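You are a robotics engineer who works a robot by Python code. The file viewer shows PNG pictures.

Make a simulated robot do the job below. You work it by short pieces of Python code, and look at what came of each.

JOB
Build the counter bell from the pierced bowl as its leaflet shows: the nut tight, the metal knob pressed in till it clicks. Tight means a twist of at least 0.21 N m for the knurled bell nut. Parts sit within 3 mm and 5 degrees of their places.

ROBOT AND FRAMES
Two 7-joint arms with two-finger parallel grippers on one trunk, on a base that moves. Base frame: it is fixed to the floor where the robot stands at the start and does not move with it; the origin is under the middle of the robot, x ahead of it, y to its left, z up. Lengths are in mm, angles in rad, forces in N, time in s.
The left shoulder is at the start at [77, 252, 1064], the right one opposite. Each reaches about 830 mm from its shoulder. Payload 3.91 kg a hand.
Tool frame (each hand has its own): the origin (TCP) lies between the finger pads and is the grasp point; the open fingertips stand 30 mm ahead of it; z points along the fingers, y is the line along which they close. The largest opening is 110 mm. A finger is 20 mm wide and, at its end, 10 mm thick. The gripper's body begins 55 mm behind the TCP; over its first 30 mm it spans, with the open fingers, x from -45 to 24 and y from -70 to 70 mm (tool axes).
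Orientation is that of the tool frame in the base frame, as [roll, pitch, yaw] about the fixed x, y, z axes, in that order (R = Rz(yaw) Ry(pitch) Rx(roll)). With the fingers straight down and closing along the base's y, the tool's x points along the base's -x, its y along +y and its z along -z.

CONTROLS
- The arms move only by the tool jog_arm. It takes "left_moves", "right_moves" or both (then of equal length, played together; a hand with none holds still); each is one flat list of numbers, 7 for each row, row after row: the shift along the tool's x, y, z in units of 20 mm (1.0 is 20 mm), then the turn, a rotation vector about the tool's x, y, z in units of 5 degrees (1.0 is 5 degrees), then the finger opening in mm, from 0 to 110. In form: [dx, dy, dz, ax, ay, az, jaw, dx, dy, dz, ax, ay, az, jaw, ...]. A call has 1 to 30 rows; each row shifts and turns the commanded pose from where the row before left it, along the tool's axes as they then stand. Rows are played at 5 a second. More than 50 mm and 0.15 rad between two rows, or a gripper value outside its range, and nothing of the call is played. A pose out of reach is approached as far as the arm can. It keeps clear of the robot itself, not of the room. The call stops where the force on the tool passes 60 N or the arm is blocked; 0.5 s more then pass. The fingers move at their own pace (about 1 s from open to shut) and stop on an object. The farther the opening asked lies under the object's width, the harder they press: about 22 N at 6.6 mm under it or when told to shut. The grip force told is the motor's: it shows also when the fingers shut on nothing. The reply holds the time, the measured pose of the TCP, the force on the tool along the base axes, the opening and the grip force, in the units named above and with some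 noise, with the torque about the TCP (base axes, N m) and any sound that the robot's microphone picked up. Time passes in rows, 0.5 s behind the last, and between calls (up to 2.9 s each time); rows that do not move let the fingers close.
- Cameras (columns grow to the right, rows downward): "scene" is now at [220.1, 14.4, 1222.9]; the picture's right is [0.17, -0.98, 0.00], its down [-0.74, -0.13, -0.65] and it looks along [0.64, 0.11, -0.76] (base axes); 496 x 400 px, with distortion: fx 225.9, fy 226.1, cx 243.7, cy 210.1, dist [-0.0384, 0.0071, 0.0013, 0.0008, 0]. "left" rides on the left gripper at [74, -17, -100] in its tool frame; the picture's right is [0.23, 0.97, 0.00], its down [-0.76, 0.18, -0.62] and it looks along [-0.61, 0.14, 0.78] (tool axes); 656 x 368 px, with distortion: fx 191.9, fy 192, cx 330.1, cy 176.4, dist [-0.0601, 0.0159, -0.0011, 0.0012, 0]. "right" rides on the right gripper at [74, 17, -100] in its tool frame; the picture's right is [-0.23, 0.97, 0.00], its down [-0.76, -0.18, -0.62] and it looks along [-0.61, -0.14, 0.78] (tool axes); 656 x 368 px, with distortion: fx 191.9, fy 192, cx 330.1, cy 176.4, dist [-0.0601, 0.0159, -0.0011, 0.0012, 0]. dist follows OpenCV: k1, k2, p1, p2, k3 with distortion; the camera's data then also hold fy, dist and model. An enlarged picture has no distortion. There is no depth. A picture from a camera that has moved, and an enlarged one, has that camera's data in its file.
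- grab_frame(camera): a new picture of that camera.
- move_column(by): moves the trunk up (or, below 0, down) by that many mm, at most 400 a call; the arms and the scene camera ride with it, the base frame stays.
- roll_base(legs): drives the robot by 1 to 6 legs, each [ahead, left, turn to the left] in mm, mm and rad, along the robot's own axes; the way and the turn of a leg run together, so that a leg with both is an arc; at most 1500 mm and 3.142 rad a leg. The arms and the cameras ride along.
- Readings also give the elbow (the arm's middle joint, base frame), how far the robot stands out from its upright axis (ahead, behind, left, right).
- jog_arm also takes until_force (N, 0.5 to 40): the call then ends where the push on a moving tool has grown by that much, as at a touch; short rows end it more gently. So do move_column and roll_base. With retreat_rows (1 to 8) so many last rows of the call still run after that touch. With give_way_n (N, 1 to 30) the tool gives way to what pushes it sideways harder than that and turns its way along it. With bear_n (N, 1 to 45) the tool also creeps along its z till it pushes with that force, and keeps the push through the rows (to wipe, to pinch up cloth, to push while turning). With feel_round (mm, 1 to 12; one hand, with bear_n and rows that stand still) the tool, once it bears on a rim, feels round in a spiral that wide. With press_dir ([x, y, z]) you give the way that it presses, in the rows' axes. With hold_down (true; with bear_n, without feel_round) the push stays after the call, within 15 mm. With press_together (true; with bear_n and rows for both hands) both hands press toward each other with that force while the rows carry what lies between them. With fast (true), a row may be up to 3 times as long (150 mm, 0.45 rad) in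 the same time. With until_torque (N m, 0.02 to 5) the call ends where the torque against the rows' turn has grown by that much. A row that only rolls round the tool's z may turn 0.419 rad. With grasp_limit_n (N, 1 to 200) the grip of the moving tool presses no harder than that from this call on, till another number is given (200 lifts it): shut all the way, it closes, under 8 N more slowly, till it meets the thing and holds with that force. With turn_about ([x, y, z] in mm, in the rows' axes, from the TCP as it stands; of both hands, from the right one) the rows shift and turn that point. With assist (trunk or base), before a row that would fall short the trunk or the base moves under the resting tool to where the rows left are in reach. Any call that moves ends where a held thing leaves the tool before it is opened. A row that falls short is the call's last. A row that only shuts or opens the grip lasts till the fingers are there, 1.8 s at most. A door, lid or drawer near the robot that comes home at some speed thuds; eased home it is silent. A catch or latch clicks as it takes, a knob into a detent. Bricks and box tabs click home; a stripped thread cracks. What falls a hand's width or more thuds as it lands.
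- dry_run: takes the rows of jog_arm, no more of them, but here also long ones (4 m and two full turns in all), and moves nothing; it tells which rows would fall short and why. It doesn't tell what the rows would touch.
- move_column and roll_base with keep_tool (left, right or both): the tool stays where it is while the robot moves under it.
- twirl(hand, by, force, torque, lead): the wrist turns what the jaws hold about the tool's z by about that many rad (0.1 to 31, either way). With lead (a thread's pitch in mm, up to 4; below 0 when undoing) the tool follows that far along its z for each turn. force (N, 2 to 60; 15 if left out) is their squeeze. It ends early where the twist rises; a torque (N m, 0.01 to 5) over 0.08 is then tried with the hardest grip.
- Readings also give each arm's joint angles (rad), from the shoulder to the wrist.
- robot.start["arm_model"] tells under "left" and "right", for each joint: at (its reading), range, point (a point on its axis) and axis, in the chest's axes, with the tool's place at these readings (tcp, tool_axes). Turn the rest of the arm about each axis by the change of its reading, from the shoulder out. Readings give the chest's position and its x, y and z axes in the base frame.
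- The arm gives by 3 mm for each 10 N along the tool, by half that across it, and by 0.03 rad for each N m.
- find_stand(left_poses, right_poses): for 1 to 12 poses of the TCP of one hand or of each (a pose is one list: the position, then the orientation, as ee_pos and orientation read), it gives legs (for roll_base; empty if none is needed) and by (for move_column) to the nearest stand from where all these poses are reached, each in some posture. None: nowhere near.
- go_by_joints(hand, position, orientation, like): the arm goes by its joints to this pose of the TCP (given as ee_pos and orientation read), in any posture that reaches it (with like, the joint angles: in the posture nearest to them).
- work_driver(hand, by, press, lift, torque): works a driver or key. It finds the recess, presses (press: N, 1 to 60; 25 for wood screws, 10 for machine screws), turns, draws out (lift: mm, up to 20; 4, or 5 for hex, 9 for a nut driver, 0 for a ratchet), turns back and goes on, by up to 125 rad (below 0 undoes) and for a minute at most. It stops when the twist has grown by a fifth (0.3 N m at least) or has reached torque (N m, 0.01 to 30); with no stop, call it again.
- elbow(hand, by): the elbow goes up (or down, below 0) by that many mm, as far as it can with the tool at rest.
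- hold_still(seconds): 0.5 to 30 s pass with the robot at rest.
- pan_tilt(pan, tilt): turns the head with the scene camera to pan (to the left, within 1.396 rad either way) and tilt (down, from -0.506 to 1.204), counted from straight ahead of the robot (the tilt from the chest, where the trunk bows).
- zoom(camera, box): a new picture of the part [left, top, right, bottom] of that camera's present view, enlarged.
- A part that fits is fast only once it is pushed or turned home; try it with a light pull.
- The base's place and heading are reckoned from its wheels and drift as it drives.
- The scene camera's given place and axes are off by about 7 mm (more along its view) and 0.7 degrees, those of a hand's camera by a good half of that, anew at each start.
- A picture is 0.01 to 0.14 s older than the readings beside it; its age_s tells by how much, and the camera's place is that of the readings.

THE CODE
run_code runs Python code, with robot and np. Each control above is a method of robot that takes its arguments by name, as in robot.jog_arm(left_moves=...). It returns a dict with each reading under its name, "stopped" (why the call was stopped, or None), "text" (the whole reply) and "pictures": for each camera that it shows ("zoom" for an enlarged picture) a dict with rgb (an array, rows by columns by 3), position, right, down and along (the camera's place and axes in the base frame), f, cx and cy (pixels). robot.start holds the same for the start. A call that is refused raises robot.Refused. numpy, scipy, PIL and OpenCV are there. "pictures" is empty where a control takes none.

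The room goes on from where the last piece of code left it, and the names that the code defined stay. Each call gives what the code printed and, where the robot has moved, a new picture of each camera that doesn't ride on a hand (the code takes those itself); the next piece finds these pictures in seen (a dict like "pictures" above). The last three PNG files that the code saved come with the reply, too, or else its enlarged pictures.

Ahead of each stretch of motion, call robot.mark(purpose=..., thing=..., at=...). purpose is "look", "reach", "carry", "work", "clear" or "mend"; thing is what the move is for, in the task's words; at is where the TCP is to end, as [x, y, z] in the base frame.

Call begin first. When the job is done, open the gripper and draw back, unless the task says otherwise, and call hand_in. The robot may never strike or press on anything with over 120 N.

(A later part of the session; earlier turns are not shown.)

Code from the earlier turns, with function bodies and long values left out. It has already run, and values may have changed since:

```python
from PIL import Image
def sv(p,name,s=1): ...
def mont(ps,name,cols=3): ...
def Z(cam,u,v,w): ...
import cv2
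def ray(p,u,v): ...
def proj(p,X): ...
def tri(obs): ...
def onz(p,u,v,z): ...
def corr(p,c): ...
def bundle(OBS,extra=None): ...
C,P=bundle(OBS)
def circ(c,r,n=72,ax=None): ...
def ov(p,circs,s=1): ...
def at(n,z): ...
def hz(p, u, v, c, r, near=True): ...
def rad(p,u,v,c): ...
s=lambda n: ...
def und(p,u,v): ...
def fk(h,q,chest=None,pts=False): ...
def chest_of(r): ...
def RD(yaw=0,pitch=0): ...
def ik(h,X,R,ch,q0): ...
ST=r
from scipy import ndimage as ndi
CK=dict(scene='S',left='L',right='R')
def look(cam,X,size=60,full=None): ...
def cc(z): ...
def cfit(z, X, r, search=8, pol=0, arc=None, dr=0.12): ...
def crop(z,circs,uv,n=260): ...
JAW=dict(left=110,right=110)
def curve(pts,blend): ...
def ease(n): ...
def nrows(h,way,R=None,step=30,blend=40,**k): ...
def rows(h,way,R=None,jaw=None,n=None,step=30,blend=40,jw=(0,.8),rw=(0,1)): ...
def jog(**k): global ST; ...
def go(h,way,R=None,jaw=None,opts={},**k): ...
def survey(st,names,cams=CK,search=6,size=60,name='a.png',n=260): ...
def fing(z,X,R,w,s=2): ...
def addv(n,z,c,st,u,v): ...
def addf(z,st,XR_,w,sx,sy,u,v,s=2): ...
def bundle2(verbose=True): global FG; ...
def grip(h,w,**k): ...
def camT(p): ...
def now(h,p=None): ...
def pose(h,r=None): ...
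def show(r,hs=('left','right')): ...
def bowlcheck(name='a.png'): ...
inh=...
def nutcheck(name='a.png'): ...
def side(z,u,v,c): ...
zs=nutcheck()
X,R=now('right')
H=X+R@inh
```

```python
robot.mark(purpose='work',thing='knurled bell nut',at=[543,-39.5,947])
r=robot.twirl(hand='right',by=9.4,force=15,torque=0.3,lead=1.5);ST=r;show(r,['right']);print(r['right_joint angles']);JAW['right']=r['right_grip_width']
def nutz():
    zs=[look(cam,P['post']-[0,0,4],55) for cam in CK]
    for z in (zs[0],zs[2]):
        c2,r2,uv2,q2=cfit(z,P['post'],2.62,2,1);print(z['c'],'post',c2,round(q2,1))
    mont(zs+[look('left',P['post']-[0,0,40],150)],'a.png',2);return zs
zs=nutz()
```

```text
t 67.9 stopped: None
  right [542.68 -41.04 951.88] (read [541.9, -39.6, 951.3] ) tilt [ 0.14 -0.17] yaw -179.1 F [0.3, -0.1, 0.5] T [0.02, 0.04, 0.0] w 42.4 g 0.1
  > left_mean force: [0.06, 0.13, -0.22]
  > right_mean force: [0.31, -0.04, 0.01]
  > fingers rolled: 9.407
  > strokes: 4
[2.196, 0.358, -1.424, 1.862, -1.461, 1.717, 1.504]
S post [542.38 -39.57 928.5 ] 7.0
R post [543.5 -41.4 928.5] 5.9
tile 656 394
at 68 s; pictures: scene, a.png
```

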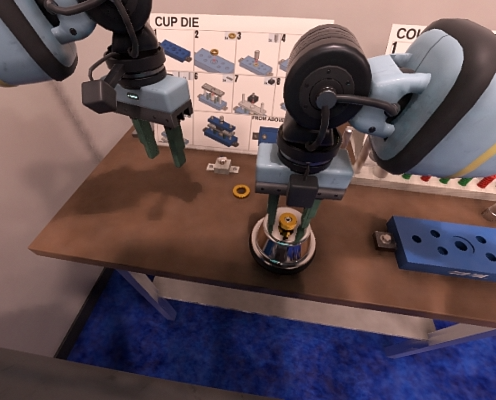

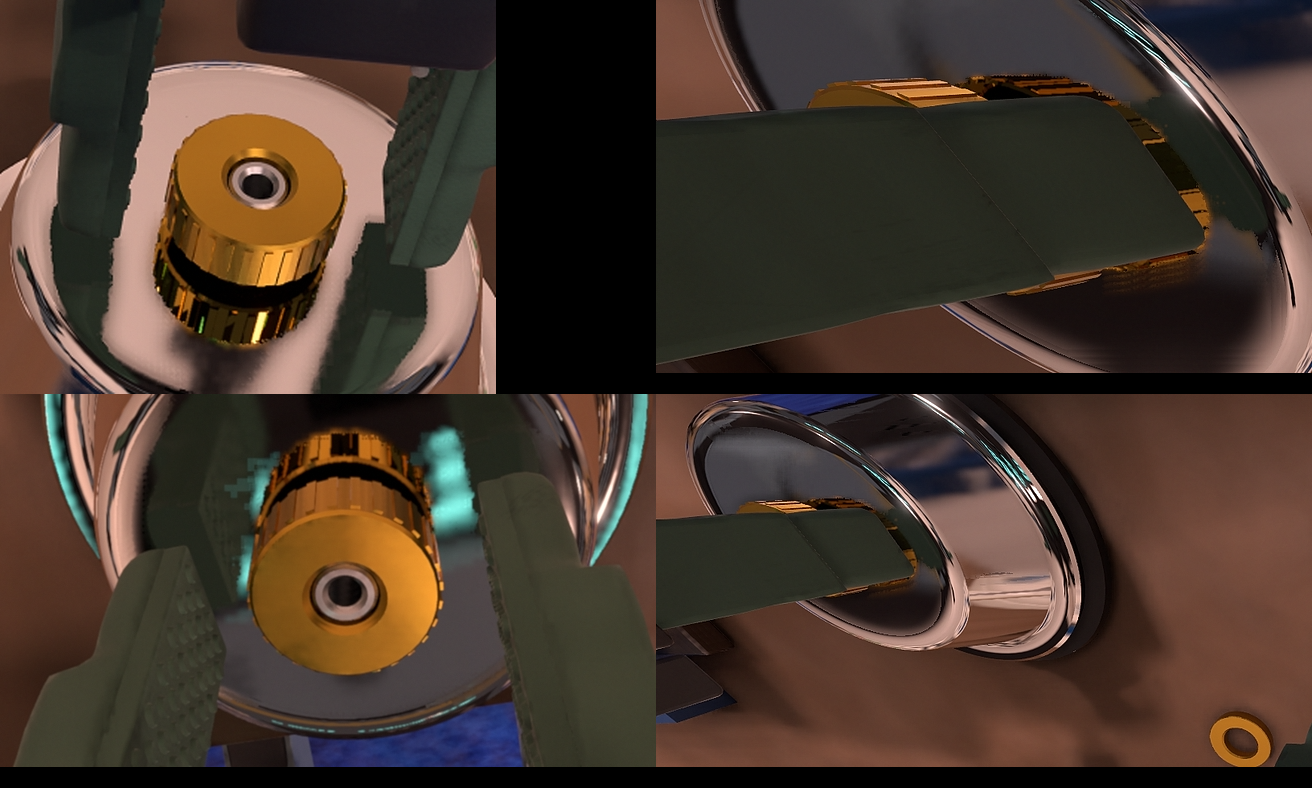

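```python
def nuth(z,zg):
    pc=cfit(z,P['post'],2.62,2,1)[0];c,rr,uv,q=cfit(z,[pc[0],pc[1],zg],6.3,2,1);o,d=ray(cc(z),*uv);t=((pc-o)[:2]@d[:2])/(d[:2]@d[:2]);return (o+t*d)[2],rr,q
print('before',932.76+0.15*1.3,'now',nuth(zs[0],931),nuth(zs[2],931))
X,R=now('right');pc=cfit(zs[2],P['post'],2.62,2,1)[0];print('post in tool',R.T@(pc-X))
print(ST['text'])
```

```text
before 932.955 now (np.float64(929.1770317514316), np.float64(5.54402198762506), np.float64(2.5706524702619222)) (np.float64(929.3029634620963), np.float64(5.543991473107474), np.float64(3.169092848251456))
post in tool [ 0.76  0.3  23.38]
time_s: 67.9
left_ee_pos: [607.0, 176.0, 1004.7]
left_orientation: [-3.138, -0.006, 2.849]
left_wrist_force: [0.5, 0.0, -1.1]
left_mean force: [0.06, 0.13, -0.22]
left_torque: [0.0, -0.04, 0.0]
left_grip_width: 46.2
left_grasp_force: 0.1
left_joint angles: [2.4, 0.658, -1.555, 1.738, -1.321, 1.716, -2.337]
left_elbow: [443.1, 432.4, 1146.0]
right_ee_pos: [541.9, -39.6, 951.3]
right_orientation: [3.138, -0.002, 0.014]
right_wrist_force: [0.3, -0.1, 0.5]
right_mean force: [0.31, -0.04, 0.01]
right_torque: [0.02, 0.04, 0.0]
right_grip_width: 42.4
right_grasp_force: 0.1
right_joint angles: [2.196, 0.358, -1.424, 1.862, -1.461, 1.717, 1.504]
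right_elbow: [497.0, -342.3, 1093.2]
trunk travel left (down, up): [-330.0, 184.0]
robot x, y, heading: [95.9, -2.9, 0.0]
stands out: [561.0, 310.0, 497.0, 401.0]
chest position: [157.5, 0.1, 1078.4]
chest axes: [[0.8488, 0.0015, -0.5287], [-0.0018, 1.0, 0.0001], [0.5287, 0.0009, 0.8488]]
head pan, tilt: [0.12, 0.878]
fingers rolled: 9.407
strokes: 4
at 68 s; pictures: none, as the robot has not moved
```

```python
BB0=look('left',P['post']+[0,45,-68],70)
r=robot.twirl(hand='right',by=18,force=15,torque=0.3,lead=1.5);ST=r;show(r,['right']);print(r['right_joint angles']);JAW['right']=r['right_grip_width']
zs=nutz();print(nuth(zs[0],927),nuth(zs[2],927))
BB1=look('left',P['post']+[0,45,-68],70)
mont([{'rgb':255*(np.asarray(b['rgb'])/255)**.5} for b in (BB0,BB1)],'b.png')
```

```text
t 114.2 stopped: it turns too hard, or the strokes slip, at about 0.23 N m
  right [542.46 -39.3  947.73] (read [541.7, -38.3, 946.4] ) tilt [ 0.84 -0.03] yaw -153.5 F [0.8, 0.2, -0.2] T [-0.01, -0.02, 0.01] w 42.4 g 0.0
  > left_mean force: [0.03, -0.03, -0.02]
  > right_mean force: [-0.04, 0.19, 0.14]
  > fingers rolled: 16.057
  > strokes: 8
[2.014, 0.319, -1.232, 1.874, -1.6, 1.892, 1.068]
S post [542.5  -39.33 928.5 ] 6.8
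R post [543.55 -39.29 928.5 ] 7.2
tile 656 394
(np.float64(927.1280352718613), np.float64(6.31189197687554), np.float64(2.943143279871487)) (np.float64(927.3240161095392), np.float64(6.220268109718166), np.float64(6.98879032520579))
tile 656 373
at 114 s; pictures: scene, a.png, b.png
```

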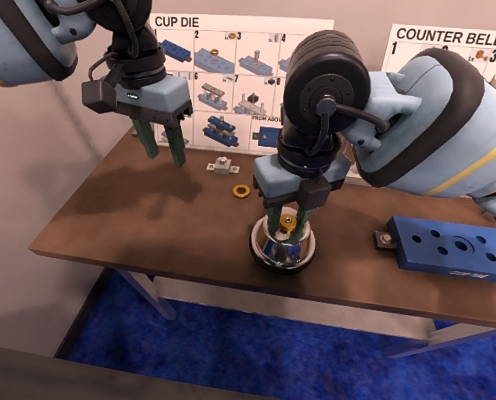

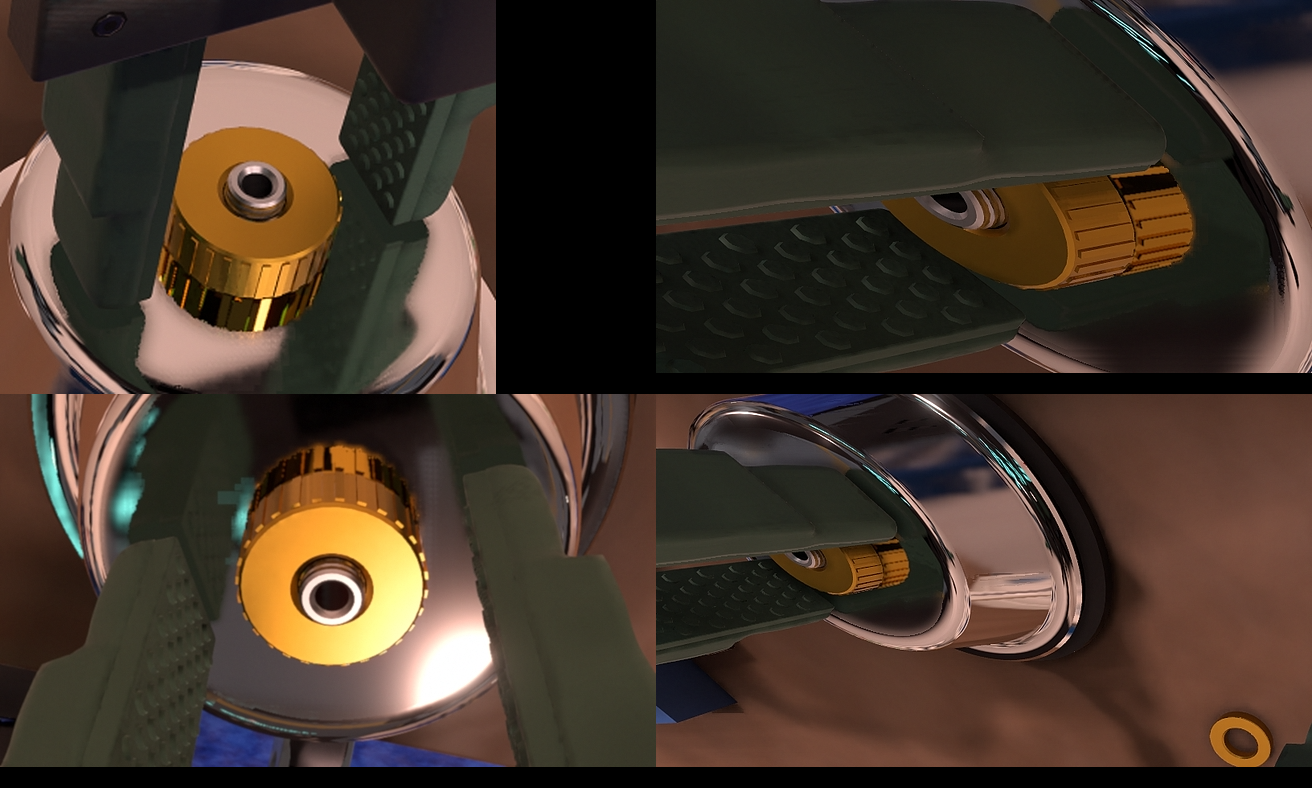

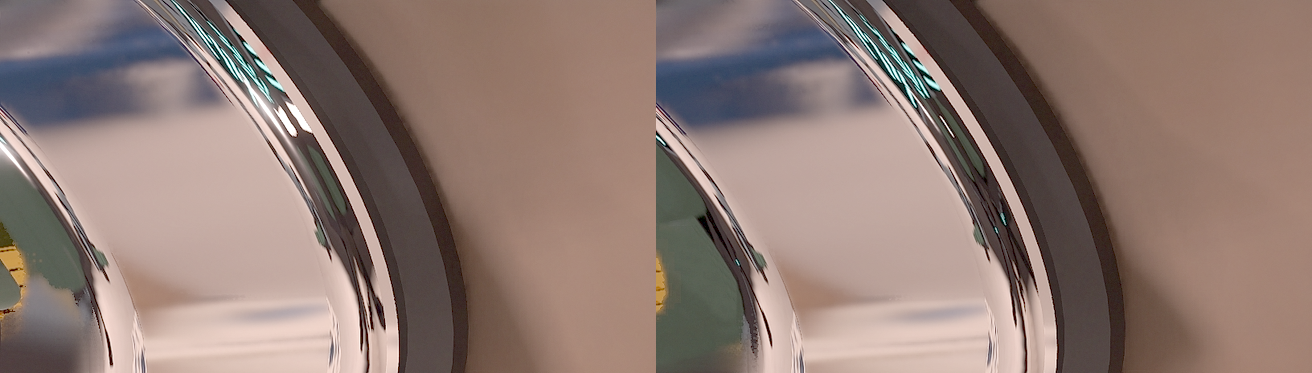

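```python
def unwrap(z,c,r0,z0,r1,z1,a0=-180,a1=180,n=1080,h=50):
    t=np.radians(np.linspace(a0,a1,n));s=np.linspace(0,1,h)[:,None]
    rr=r0+(r1-r0)*s;zz=z0+(z1-z0)*s+0*t
    X=np.stack([c[0]+rr*np.cos(t),c[1]+rr*np.sin(t),zz],-1);uv=proj(cc(z),X.reshape(-1,3)).reshape(h,n,2).astype('float32')
    return cv2.remap(np.asarray(z['rgb']).astype('uint8'),uv[...,0],uv[...,1],cv2.INTER_LINEAR)
U=[]
for b in (BB0,BB1):
    u=unwrap(b,P['post'],58,864,63,859,30,170).astype(float).mean(2);u=ndi.gaussian_filter(u,2);m=np.median(u[15:35,300:800]);U.append(np.clip(128+(u-m)*25,0,255))
E=[np.clip(128+(ndi.gaussian_filter(np.asarray(b['rgb'],float).mean(2),1.5)-m)*18,0,255) for b in (BB0,BB1)]
Image.fromarray(np.vstack(U).astype('uint8')).save('a.png');Image.fromarray(np.hstack(E).astype('uint8')).save('b.png')
print(ST['text'])
```

```text
time_s: 114.2
left_ee_pos: [606.8, 176.1, 1004.7]
left_orientation: [-3.138, -0.006, 2.849]
left_wrist_force: [0.1, 0.4, -1.3]
left_mean force: [0.03, -0.03, -0.02]
left_torque: [0.01, 0.03, -0.01]
left_grip_width: 46.2
left_grasp_force: 0.1
left_joint angles: [2.4, 0.66, -1.555, 1.738, -1.321, 1.716, -2.337]
left_elbow: [443.1, 432.4, 1146.0]
right_ee_pos: [541.7, -38.3, 946.4]
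right_orientation: [3.135, -0.012, 0.462]
right_wrist_force: [0.8, 0.2, -0.2]
right_mean force: [-0.04, 0.19, 0.14]
right_torque: [-0.01, -0.02, 0.01]
right_grip_width: 42.4
right_grasp_force: 0.0
right_joint angles: [2.014, 0.319, -1.232, 1.874, -1.6, 1.892, 1.068]
right_elbow: [498.4, -328.9, 1042.2]
trunk travel left (down, up): [-331.0, 183.0]
robot x, y, heading: [95.9, -2.9, 0.0]
stands out: [561.0, 310.0, 498.0, 395.0]
chest position: [157.4, 0.2, 1078.4]
chest axes: [[0.8488, 0.0015, -0.5286], [-0.0018, 1.0, 0.0], [0.5286, 0.0009, 0.8488]]
head pan, tilt: [0.12, 0.878]
fingers rolled: 16.057
strokes: 8
stopped: it turns too hard, or the strokes slip, at about 0.23 N m
at 114 s; pictures: a.png, b.png
```

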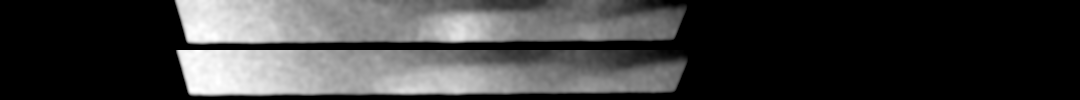

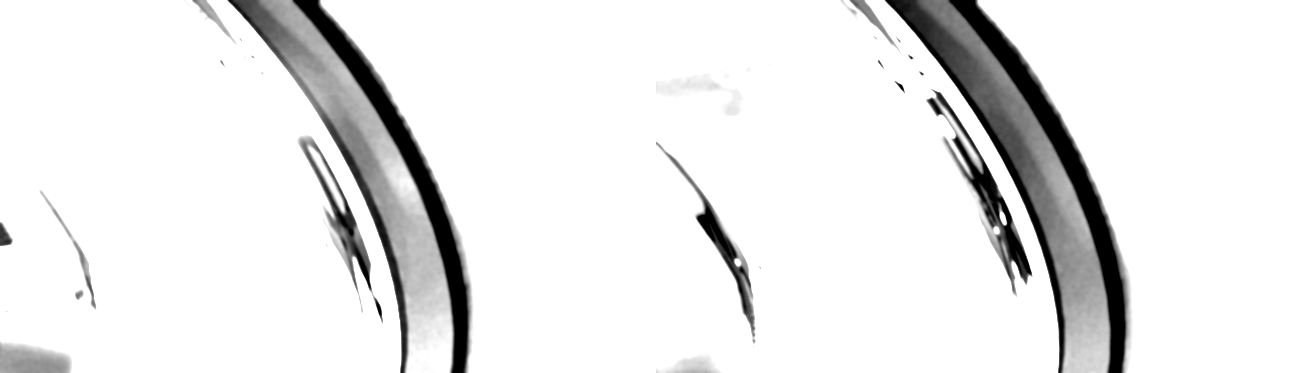

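```python
X,R=now('right');pc=cfit(zs[2],P['post'],2.62,2,1)[0];print('post in tool',R.T@(pc-X))
yaw=np.arctan2(-R[0,1],R[1,1]);Rn=RD(yaw);tgt=pc-Rn@[0.3,0.3,0];tgt[2]=X[2]+1.2
robot.mark(purpose='work',thing='knurled bell nut',at=list(tgt))
m=rows('right',[tgt],Rn,34,n=2)+[0,0,0,0,0,0,0]
jog(right_moves=m,grasp_limit_n=200)
def snap(): return dict(r=look('right',P['post']-[0,0,4],50),b=look('left',P['post']+[0,35,-68],90),s=look('scene',P['post']-[0,0,4],55),l=look('left',P['post']-[0,0,6],55),pose=now('right'))
T0=snap()
jog(right_moves=[0,0,0,0,0,0,0]*5+[0,0,0,0,0,0.4,0]*15,bear_n=8,until_torque=0.32)
T1=snap()
mont([T0['r'],T1['r'],T0['l'],T1['l'],T0['s'],T1['s']],'a.png',2)
def basetex(Ts):
    U=[]
    for T in Ts:
        u=unwrap(T['b'],P['post'],58,864,63,859,30,170).astype(float).mean(2);u=ndi.gaussian_filter(u,2);m=np.median(u[15:35,300:600]);U.append(np.clip(128+(u-m)*25,0,255))
    Image.fromarray(np.vstack(U).astype('uint8')).save('b.png')
basetex([T0,T1])
```

```text
post in tool [ 0.74  0.34 19.25]
t 115.5 stopped: None
  right [543.84 -39.59 949.4 ] (read [543.3, -38.5, 948.6] ) tilt [-0.34 -0.21] yaw -153.4 F [-2.0, 0.8, -0.1] T [0.04, -0.01, 0.04] w 26.5 g 21.9
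t 120.3 stopped: None
  right [544.31 -40.3  945.5 ] (read [543.2, -39.5, 943.6] ) tilt [0.09 0.02] yaw 176.8 F [2.6, -0.1, 8.2] T [-0.07, 0.02, 0.25] w 26.5 g 22.2
tile 656 394
at 120 s; pictures: scene, a.png, b.png
```

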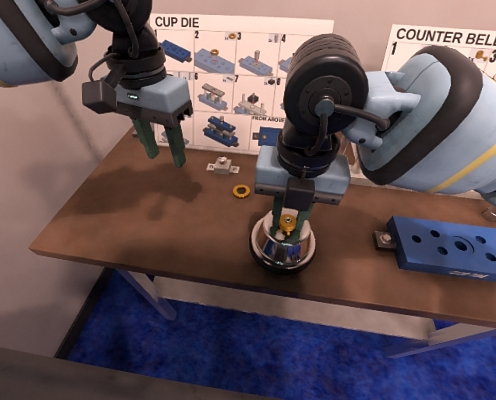

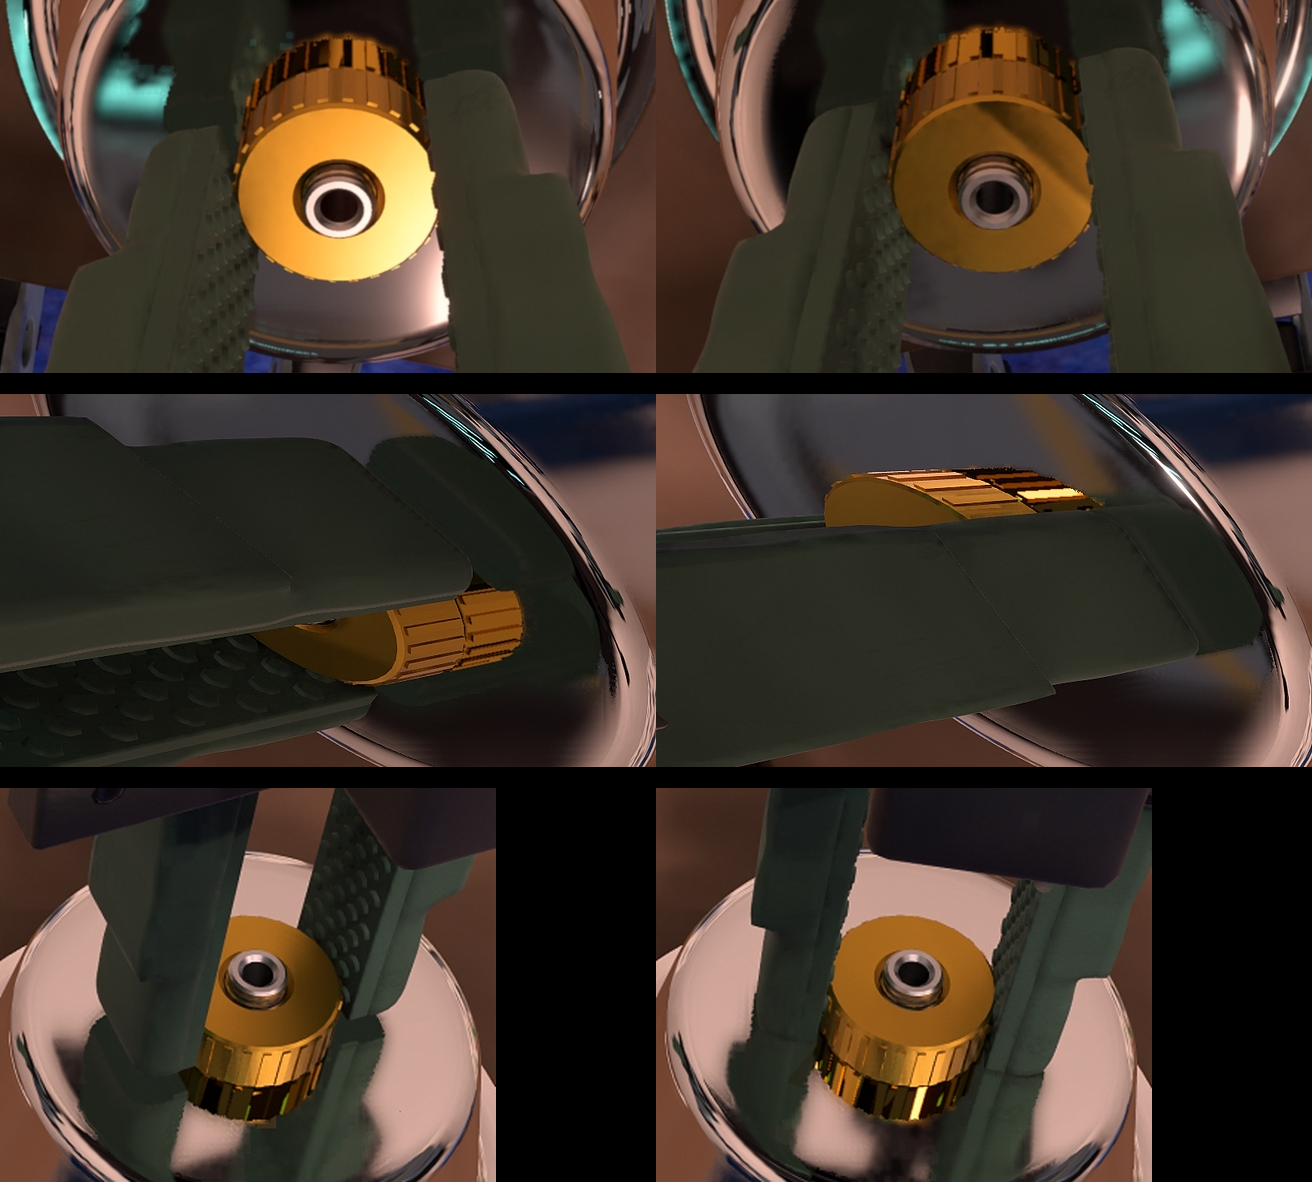

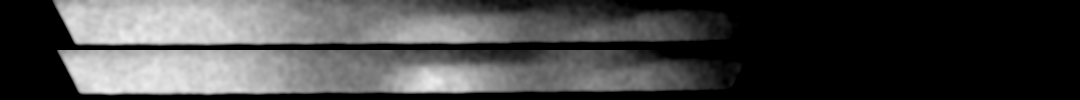

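```python
def outline(z):
    n=700;u=unwrap(z,P['post'],61,851.3,69,851.3,55,125,n=n,h=80).astype(float).mean(2);u=ndi.gaussian_filter(u,(1,2))
    g=np.gradient(u,axis=0);out=[]
    for i in range(n):
        k=np.clip(np.argmax(g[:,i]),6,73);w=np.maximum(g[k-5:k+6,i],0)**2;out.append(61+8*(w@np.arange(k-5,k+6))/(w.sum()+1e-9)/79)
    out=np.array(out);return out-ndi.gaussian_filter1d(out,40)
im=np.full((900,1100,3),255,'uint8')
for j,z in enumerate((BB0,BB1,T0['b'],T1['b'])):
    d=outline(z);pts=np.stack([np.arange(700)*1.5,60+j*110-np.clip(d,-.3,.3)*400],1).astype('int32');cv2.polylines(im,[pts],False,(0,0,0))
    t=np.linspace(55,125,700)[80:560];dd=d[80:560]
    print([(N,round(abs(np.mean(dd*np.exp(1j*N*np.radians(t)))),3),round(np.degrees(np.angle(np.mean(dd*np.exp(1j*N*np.radians(t)))))/N,2)) for N in (32,36,40,48,56,64,72)])
for j,(z,zz) in enumerate(((T0['s'],0),(T1['s'],0),(T0['r'],0),(T1['r'],0))):
    pc=cfit(z,P['post'],2.62,2,1)[0]
    im[470+j*105:520+j*105,:1080]=unwrap(z,pc,7,927.2,15.5,927.2);im[520+j*105:570+j*105,:1080]=unwrap(z,pc,14.5,927,14.5,916)
Image.fromarray(im).save('a.png')
```

```text
[(32, np.float64(0.041), np.float64(5.55)), (36, np.float64(0.051), np.float64(4.97)), (40, np.float64(0.048), np.float64(4.36)), (48, np.float64(0.02), np.float64(1.52)), (56, np.float64(0.046), np.float64(0.5)), (64, np.float64(0.009), np.float64(0.1)), (72, np.float64(0.035), np.float64(-1.46))]
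[(32, np.float64(0.077), np.float64(-5.09)), (36, np.float64(0.047), np.float64(-2.6)), (40, np.float64(0.05), np.float64(-0.86)), (48, np.float64(0.033), np.float64(1.24)), (56, np.float64(0.07), np.float64(2.62)), (64, np.float64(0.086), np.float64(-2.78)), (72, np.float64(0.036), np.float64(0.13))]
[(32, np.float64(0.069), np.float64(-0.0)), (36, np.float64(0.067), np.float64(-1.09)), (40, np.float64(0.032), np.float64(-2.77)), (48, np.float64(0.053), np.float64(2.99)), (56, np.float64(0.033), np.float64(-0.68)), (64, np.float64(0.021), np.float64(-1.56)), (72, np.float64(0.019), np.float64(1.76))]
[(32, np.float64(0.074), np.float64(2.61)), (36, np.float64(0.046), np.float64(0.81)), (40, np.float64(0.046), np.float64(-1.06)), (48, np.float64(0.053), np.float64(-1.88)), (56, np.float64(0.026), np.float64(3.14)), (64, np.float64(0.024), np.float64(1.46)), (72, np.float64(0.038), np.float64(-0.18))]
at 120 s; pictures: a.png
```

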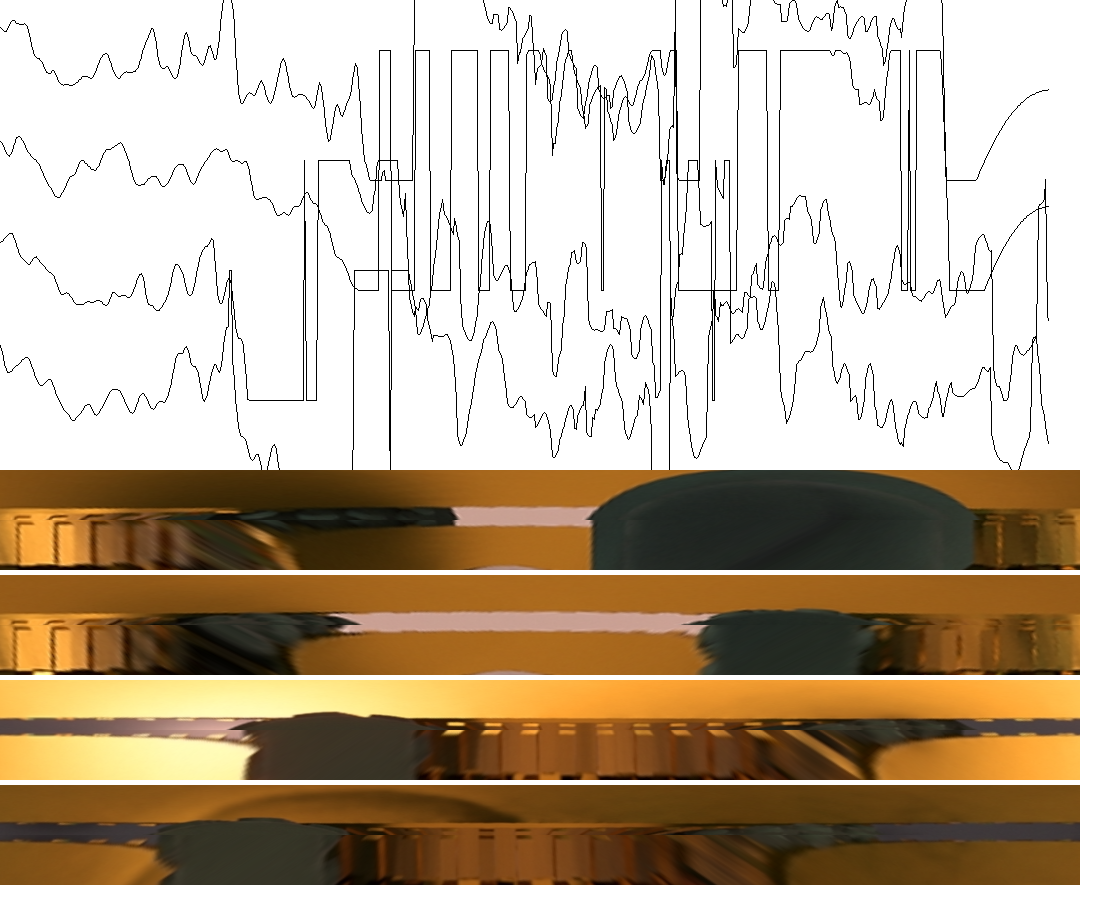

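```python
X,R=now('right');pc=cfit(T1['r'],P['post'],2.62,2,1)[0];print('post in tool',R.T@(pc-X))
robot.mark(purpose='work',thing='knurled bell nut',at=[X[0],X[1],X[2]+2])
jog(right_moves=[0,0,-.1,0,0,0,33, 0,0,0,0,0,0,33])
Ta=snap();X2,R=now('right');pc=cfit(Ta['r'],P['post'],2.62,2,1)[0];print('post in tool',R.T@(pc-X2))
mont([Ta['r'],Ta['l'],Ta['s']],'a.png',2)
```

```text
post in tool [-0.85  0.15 17.  ]
t 121.2 stopped: None
  right [543.23 -39.95 945.05] (read [543.1, -39.6, 943.6] ) tilt [ 0.2 -0. ] yaw 176.2 F [3.2, -0.7, 3.2] T [-0.03, -0.04, 0.01] w 33.5 g 0.0
post in tool [-0.5   0.15 16.55]
tile 656 394
at 121 s; pictures: scene, a.png
```

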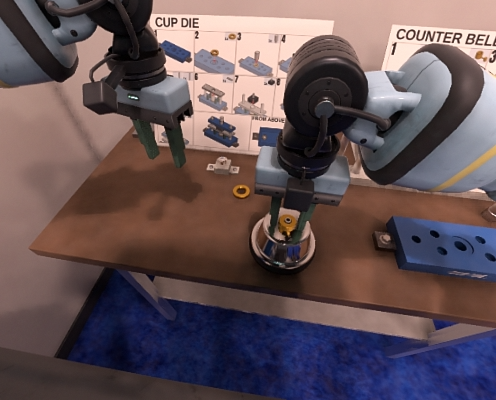

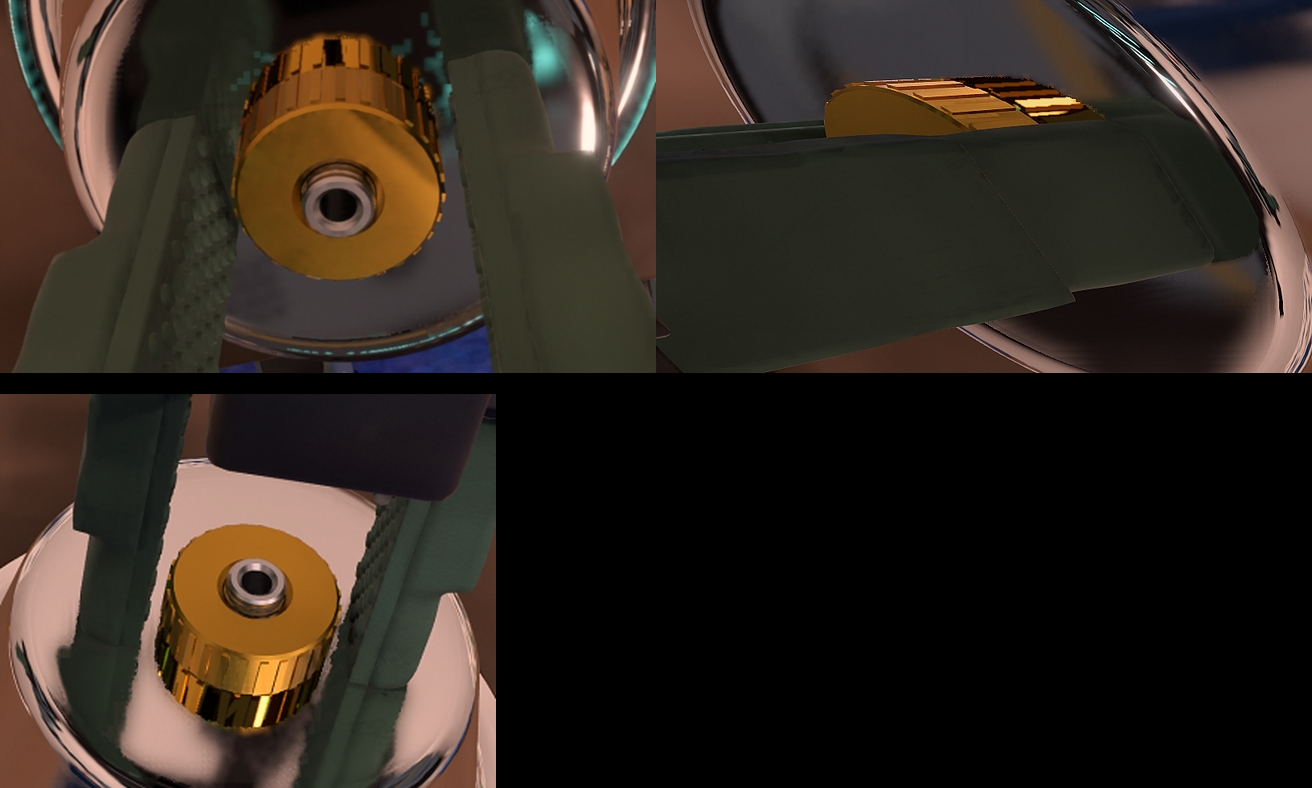

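```python
jog(right_moves=[0,0,-.16,0,0,0,33, 0,0,0,0,0,0,33, 0,0,0,0,0,0,33, 0,0,0,0,0,0,0])
T2=snap()
jog(right_moves=[0,0,0,0,0,0.35,0]*4,until_torque=0.36)
T3=snap()
def ribs(Ts,name='b.png'):
    im=[]
    for T in Ts:
        z=T['s'];pc=cfit(z,P['post'],2.62,2,1)[0];u=unwrap(z,pc,14.5,927,14.5,916,120,240);im.append(u)
    for T in Ts:
        z=T['r'];pc=cfit(z,P['post'],2.62,2,1)[0];u=unwrap(z,pc,14.5,929,14.5,916,-60,60);im.append(u)
    Image.fromarray(np.vstack(im)).save(name)
ribs([T0,T1,Ta,T2,T3]);mont([T2['r'],T3['r'],T2['l'],T3['l']],'a.png',2)
```

```text
t 122.3 stopped: None
  right [543.58 -41.45 946.19] (read [543.1, -39.5, 946.0] ) tilt [ 0.06 -0.09] yaw 176.3 F [0.6, 0.2, 0.0] T [0.1, -0.01, 0.0] w 26.5 g 21.9
  > left_mean force: [-0.26, -0.32, -0.13]
  > right_mean force: [0.18, -0.29, 0.0]
t 124.1 stopped: None
  right [543.58 -40.67 947.38] (read [543.4, -39.9, 946.2] ) tilt [0.12 0.04] yaw 170.2 F [0.2, 0.4, 0.2] T [0.0, 0.02, 0.08] w 26.5 g 21.9
tile 656 373
at 124 s; pictures: scene, b.png, a.png
```

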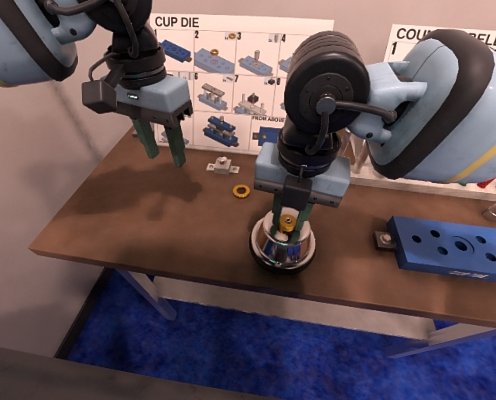

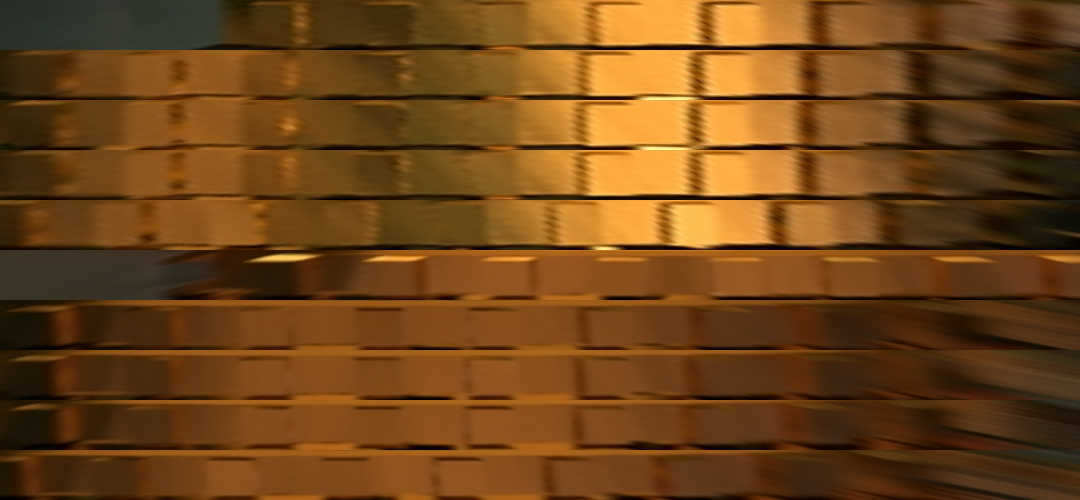

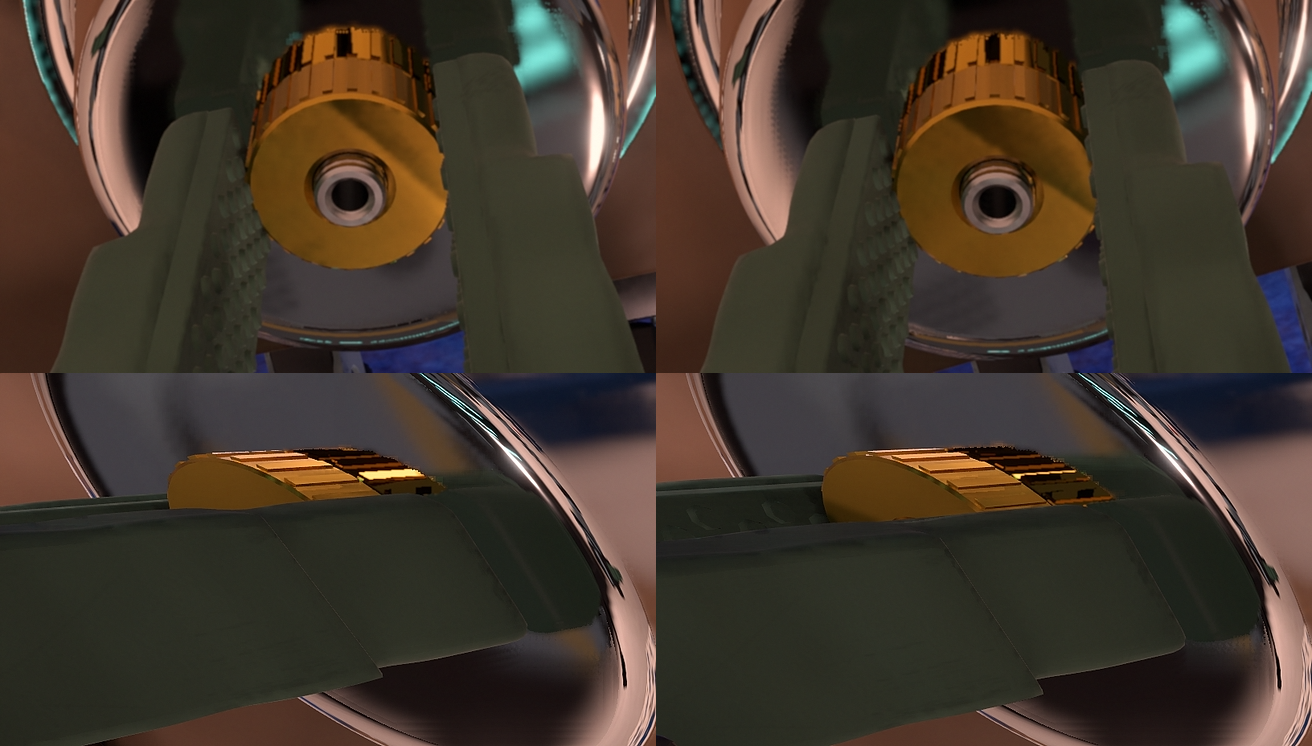

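```python
Ts=[T0,T1,Ta,T2,T3]
rows_=[]
for b in [BB0,BB1]+[T['b'] for T in Ts]:
    u=unwrap(b,P['post'],58.5,863.5,62.5,859.5,45,125,n=960,h=40).astype(float).mean(2);u=ndi.gaussian_filter(u,2);u=u-ndi.gaussian_filter1d(u,70,axis=1);rows_.append(np.clip(128+u*70,0,255));rows_.append(np.zeros((3,960)))
Image.fromarray(np.vstack(rows_).astype('uint8')).save('a.png')
mont([{'rgb':cv2.resize((255*(np.asarray(T['b']['rgb'])/255)**.6).astype('uint8')[0:373,150:480],None,fx=1.5,fy=1.5,interpolation=cv2.INTER_CUBIC)} for T in Ts],'b.png',3)
```

```text
tile 495 560
at 124 s; pictures: a.png, b.png
```

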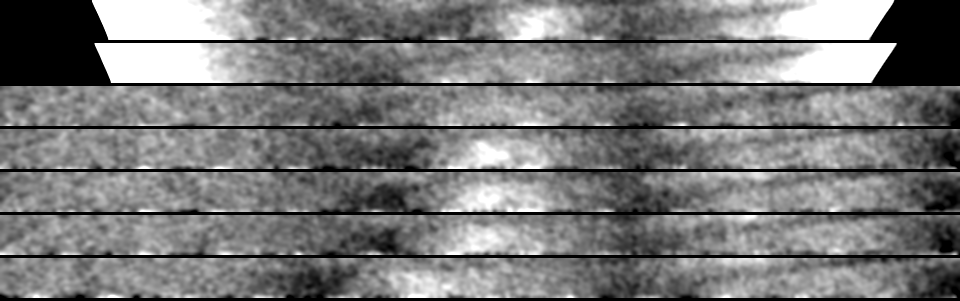

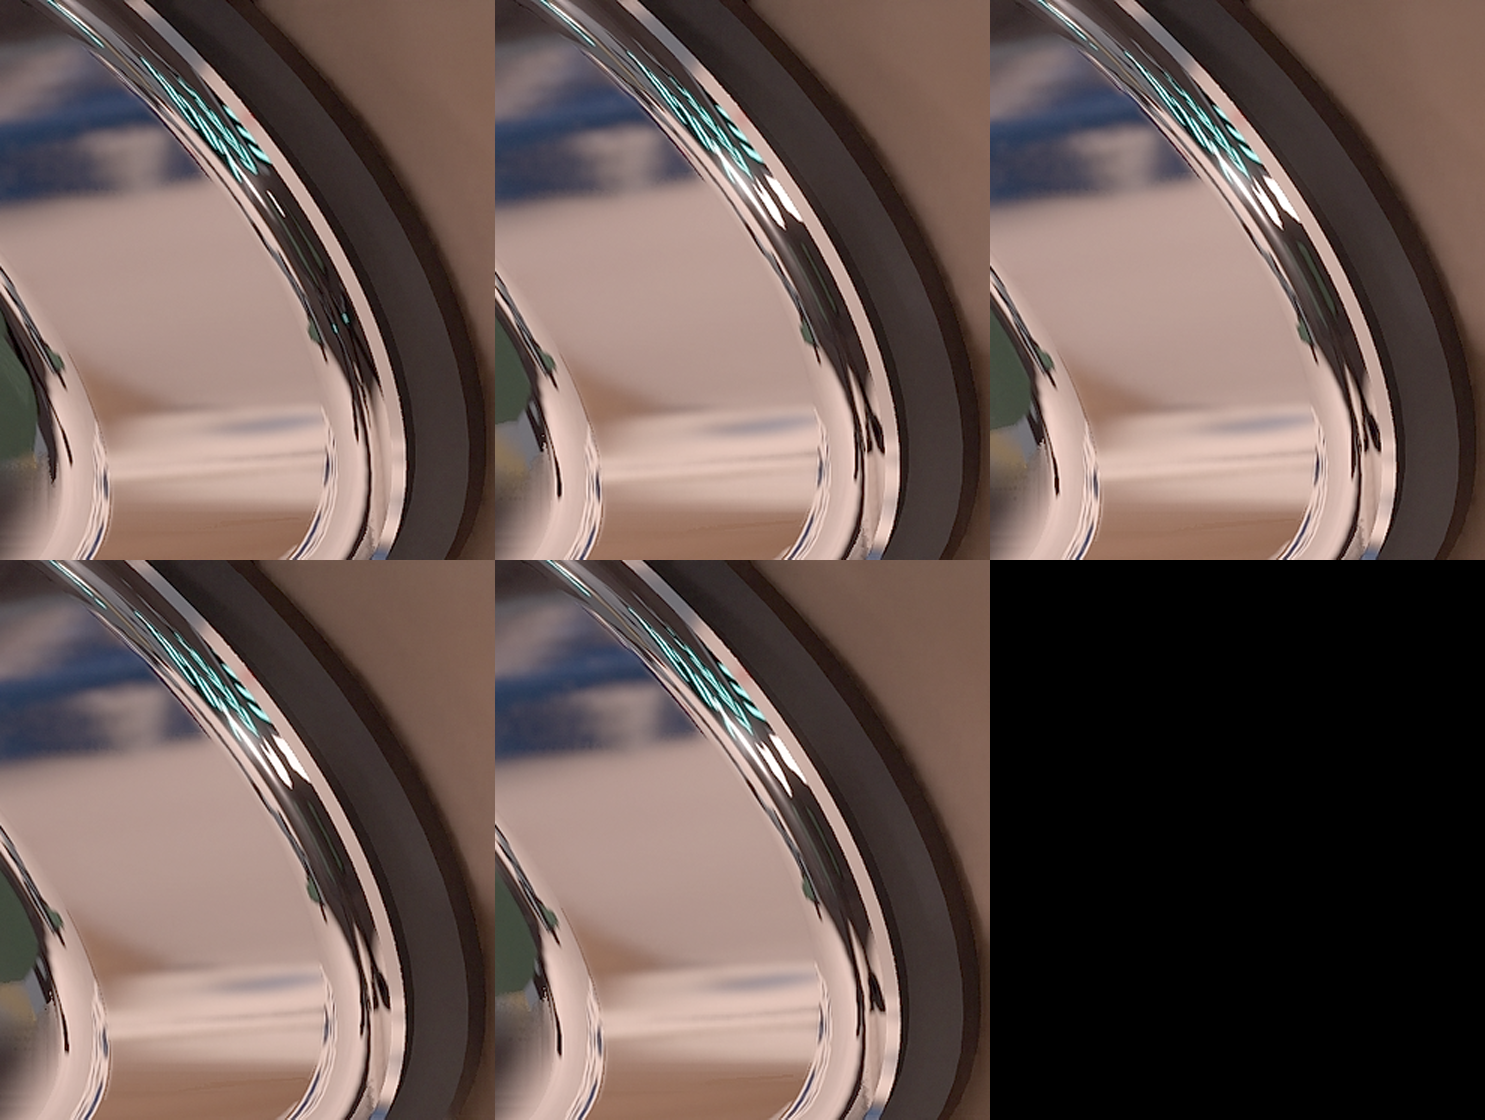

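```python
def edge(z,a0=62,a1=112,n=750,r0=61,r1=66,zz=859):
    u=unwrap(z,P['post'],r0,zz,r1,zz,a0,a1,n=n,h=100).astype(float)[...,2];u=ndi.gaussian_filter(u,(2,3))
    g=-np.gradient(u,axis=0);gs=ndi.gaussian_filter(g,(2,25));out=[]
    for i in range(n):
        k=np.clip(np.argmax(gs[:,i]),9,90);w=np.maximum(g[k-8:k+9,i],0)**2;out.append(r0+(r1-r0)*(w@np.arange(k-8,k+9))/(w.sum()+1e-9)/99)
    out=np.array(out);t=np.linspace(a0,a1,n);return t,out-np.polyval(np.polyfit(t,out,3),t),out.mean()
im=np.full((800,1130,3),255,'uint8')
for j,z in enumerate([BB0,BB1]+[T['b'] for T in Ts]):
    t,d,m=edge(z);pts=np.stack([np.arange(750)*1.5,60+j*110-np.clip(d,-.2,.2)*300],1).astype('int32');cv2.polylines(im,[pts],False,(0,0,0))
    A={N:np.mean(d*np.exp(1j*N*np.radians(t))) for N in (24,32,36,40,48,56,64,72,96)};print(round(m,2),{N:(round(float(abs(a)),3),round(float(np.degrees(np.angle(a))/N),2)) for N,a in A.items()})
Image.fromarray(im).save('a.png')
```

```text
61.96 {24: (0.002, 2.21), 32: (0.001, 4.56), 36: (0.003, -0.18), 40: (0.002, -0.5), 48: (0.002, 2.9), 56: (0.019, -1.66), 64: (0.001, 1.37), 72: (0.003, -2.21), 96: (0.002, -0.65)}
62.26 {24: (0.001, 0.58), 32: (0.002, -4.92), 36: (0.001, -1.69), 40: (0.001, -1.09), 48: (0.001, 3.34), 56: (0.021, -0.91), 64: (0.001, 2.35), 72: (0.003, -1.08), 96: (0.001, 1.07)}
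62.15 {24: (0.005, 0.28), 32: (0.002, 3.81), 36: (0.004, 1.15), 40: (0.002, -0.33), 48: (0.003, 2.53), 56: (0.02, -1.01), 64: (0.004, 1.25), 72: (0.002, -1.33), 96: (0.002, -0.88)}
62.07 {24: (0.002, 2.73), 32: (0.001, -4.56), 36: (0.002, -0.02), 40: (0.002, 0.41), 48: (0.002, 2.07), 56: (0.018, -1.07), 64: (0.003, 0.93), 72: (0.003, -1.7), 96: (0.002, -1.27)}
62.11 {24: (0.003, 1.57), 32: (0.002, -4.18), 36: (0.001, -0.33), 40: (0.001, -0.86), 48: (0.001, 2.32), 56: (0.02, -1.09), 64: (0.002, 1.4), 72: (0.002, -1.25), 96: (0.002, -0.85)}
61.96 {24: (0.002, 3.24), 32: (0.001, -0.23), 36: (0.002, 0.59), 40: (0.002, 1.94), 48: (0.001, -2.53), 56: (0.018, -1.05), 64: (0.002, 2.17), 72: (0.001, -1.52), 96: (0.002, 0.1)}
62.07 {24: (0.001, 7.13), 32: (0.002, 0.79), 36: (0.002, -3.7), 40: (0.002, -3.88), 48: (0.003, 0.73), 56: (0.019, 2.68), 64: (0.002, 0.33), 72: (0.001, 2.01), 96: (0.003, -0.88)}
at 124 s; pictures: a.png
```

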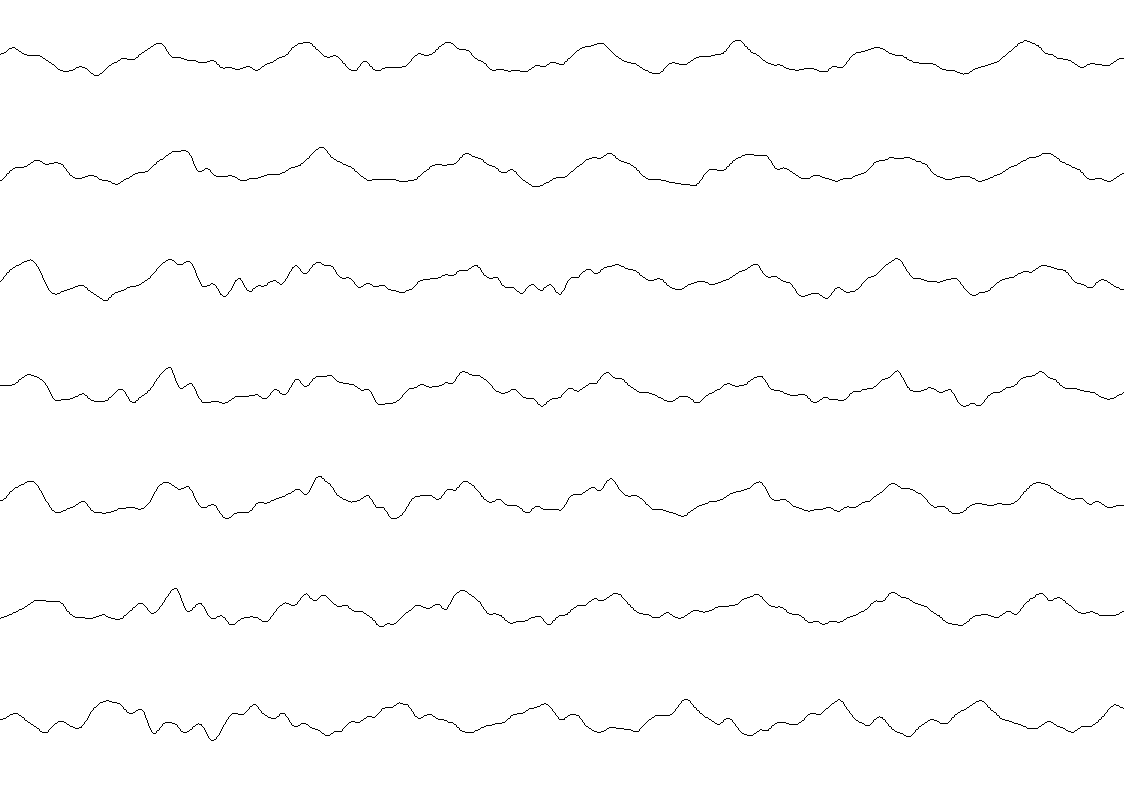

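```python
def phases(T):
    t,d,m=edge(T['b']);b=np.degrees(np.angle(np.mean(d*np.exp(56j*np.radians(t)))))/56
    return round(float(b),2)
X,R=now('right');robot.mark(purpose='work',thing='knurled bell nut',at=[X[0],X[1],948.5])
jog(right_moves=[0,0,0,0,0,0,35]+[0,0,-.04,0,0,-1.5,35, 0,0,-.05,0,0,-3,35, 0,0,-.05,0,0,-3,35, 0,0,-.03,0,0,-1.5,35])
Tb=snap();X2,R=now('right');pc=cfit(Tb['r'],P['post'],2.62,2,1)[0];print('post in tool',R.T@(pc-X2))
grip('right',0)
T4=snap()
jog(right_moves=[0,0,.15,0,0,0,0]+[0,0,.005,0,0,0.9,0]*8,until_torque=0.30)
T5=snap()
print([phases(T) for T in (T3,Tb,T4,T5)])
ribs([T3,Tb,T4,T5]);mont([T4['r'],T5['r'],T4['l'],T5['l'],T4['s'],T5['s']],'a.png',2)
```

```text
t 125.8 stopped: None
  right [542.91 -39.74 950.  ] (read [542.6, -39.7, 948.5] ) tilt [0.12 0.11] yaw -145.5 F [-0.4, -0.6, -0.1] T [0.04, 0.02, 0.01] w 34.4 g 0.3
post in tool [ 0.44 -0.4  21.5 ]
t 126.4 stopped: None
  right [542.66 -39.33 950.1 ] (read [542.3, -39.2, 948.6] ) tilt [0.09 0.17] yaw -145.5 F [-0.9, 1.4, 0.1] T [0.0, 0.06, 0.03] w 27.3 g 22.0
  > left_mean force: [-0.09, -0.05, 0.03]
  > right_mean force: [-0.47, 0.85, 0.4]
t 129.4 stopped: None
  right [543.64 -40.83 948.12] (read [543.1, -38.6, 946.3] ) tilt [-0.12 -0.1 ] yaw 178.6 F [-0.5, 0.0, 3.3] T [0.02, -0.01, 0.07] w 26.6 g 22.0
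[2.68, 2.39, 2.54, 2.44]
tile 656 394
at 129 s; pictures: scene, b.png, a.png
```

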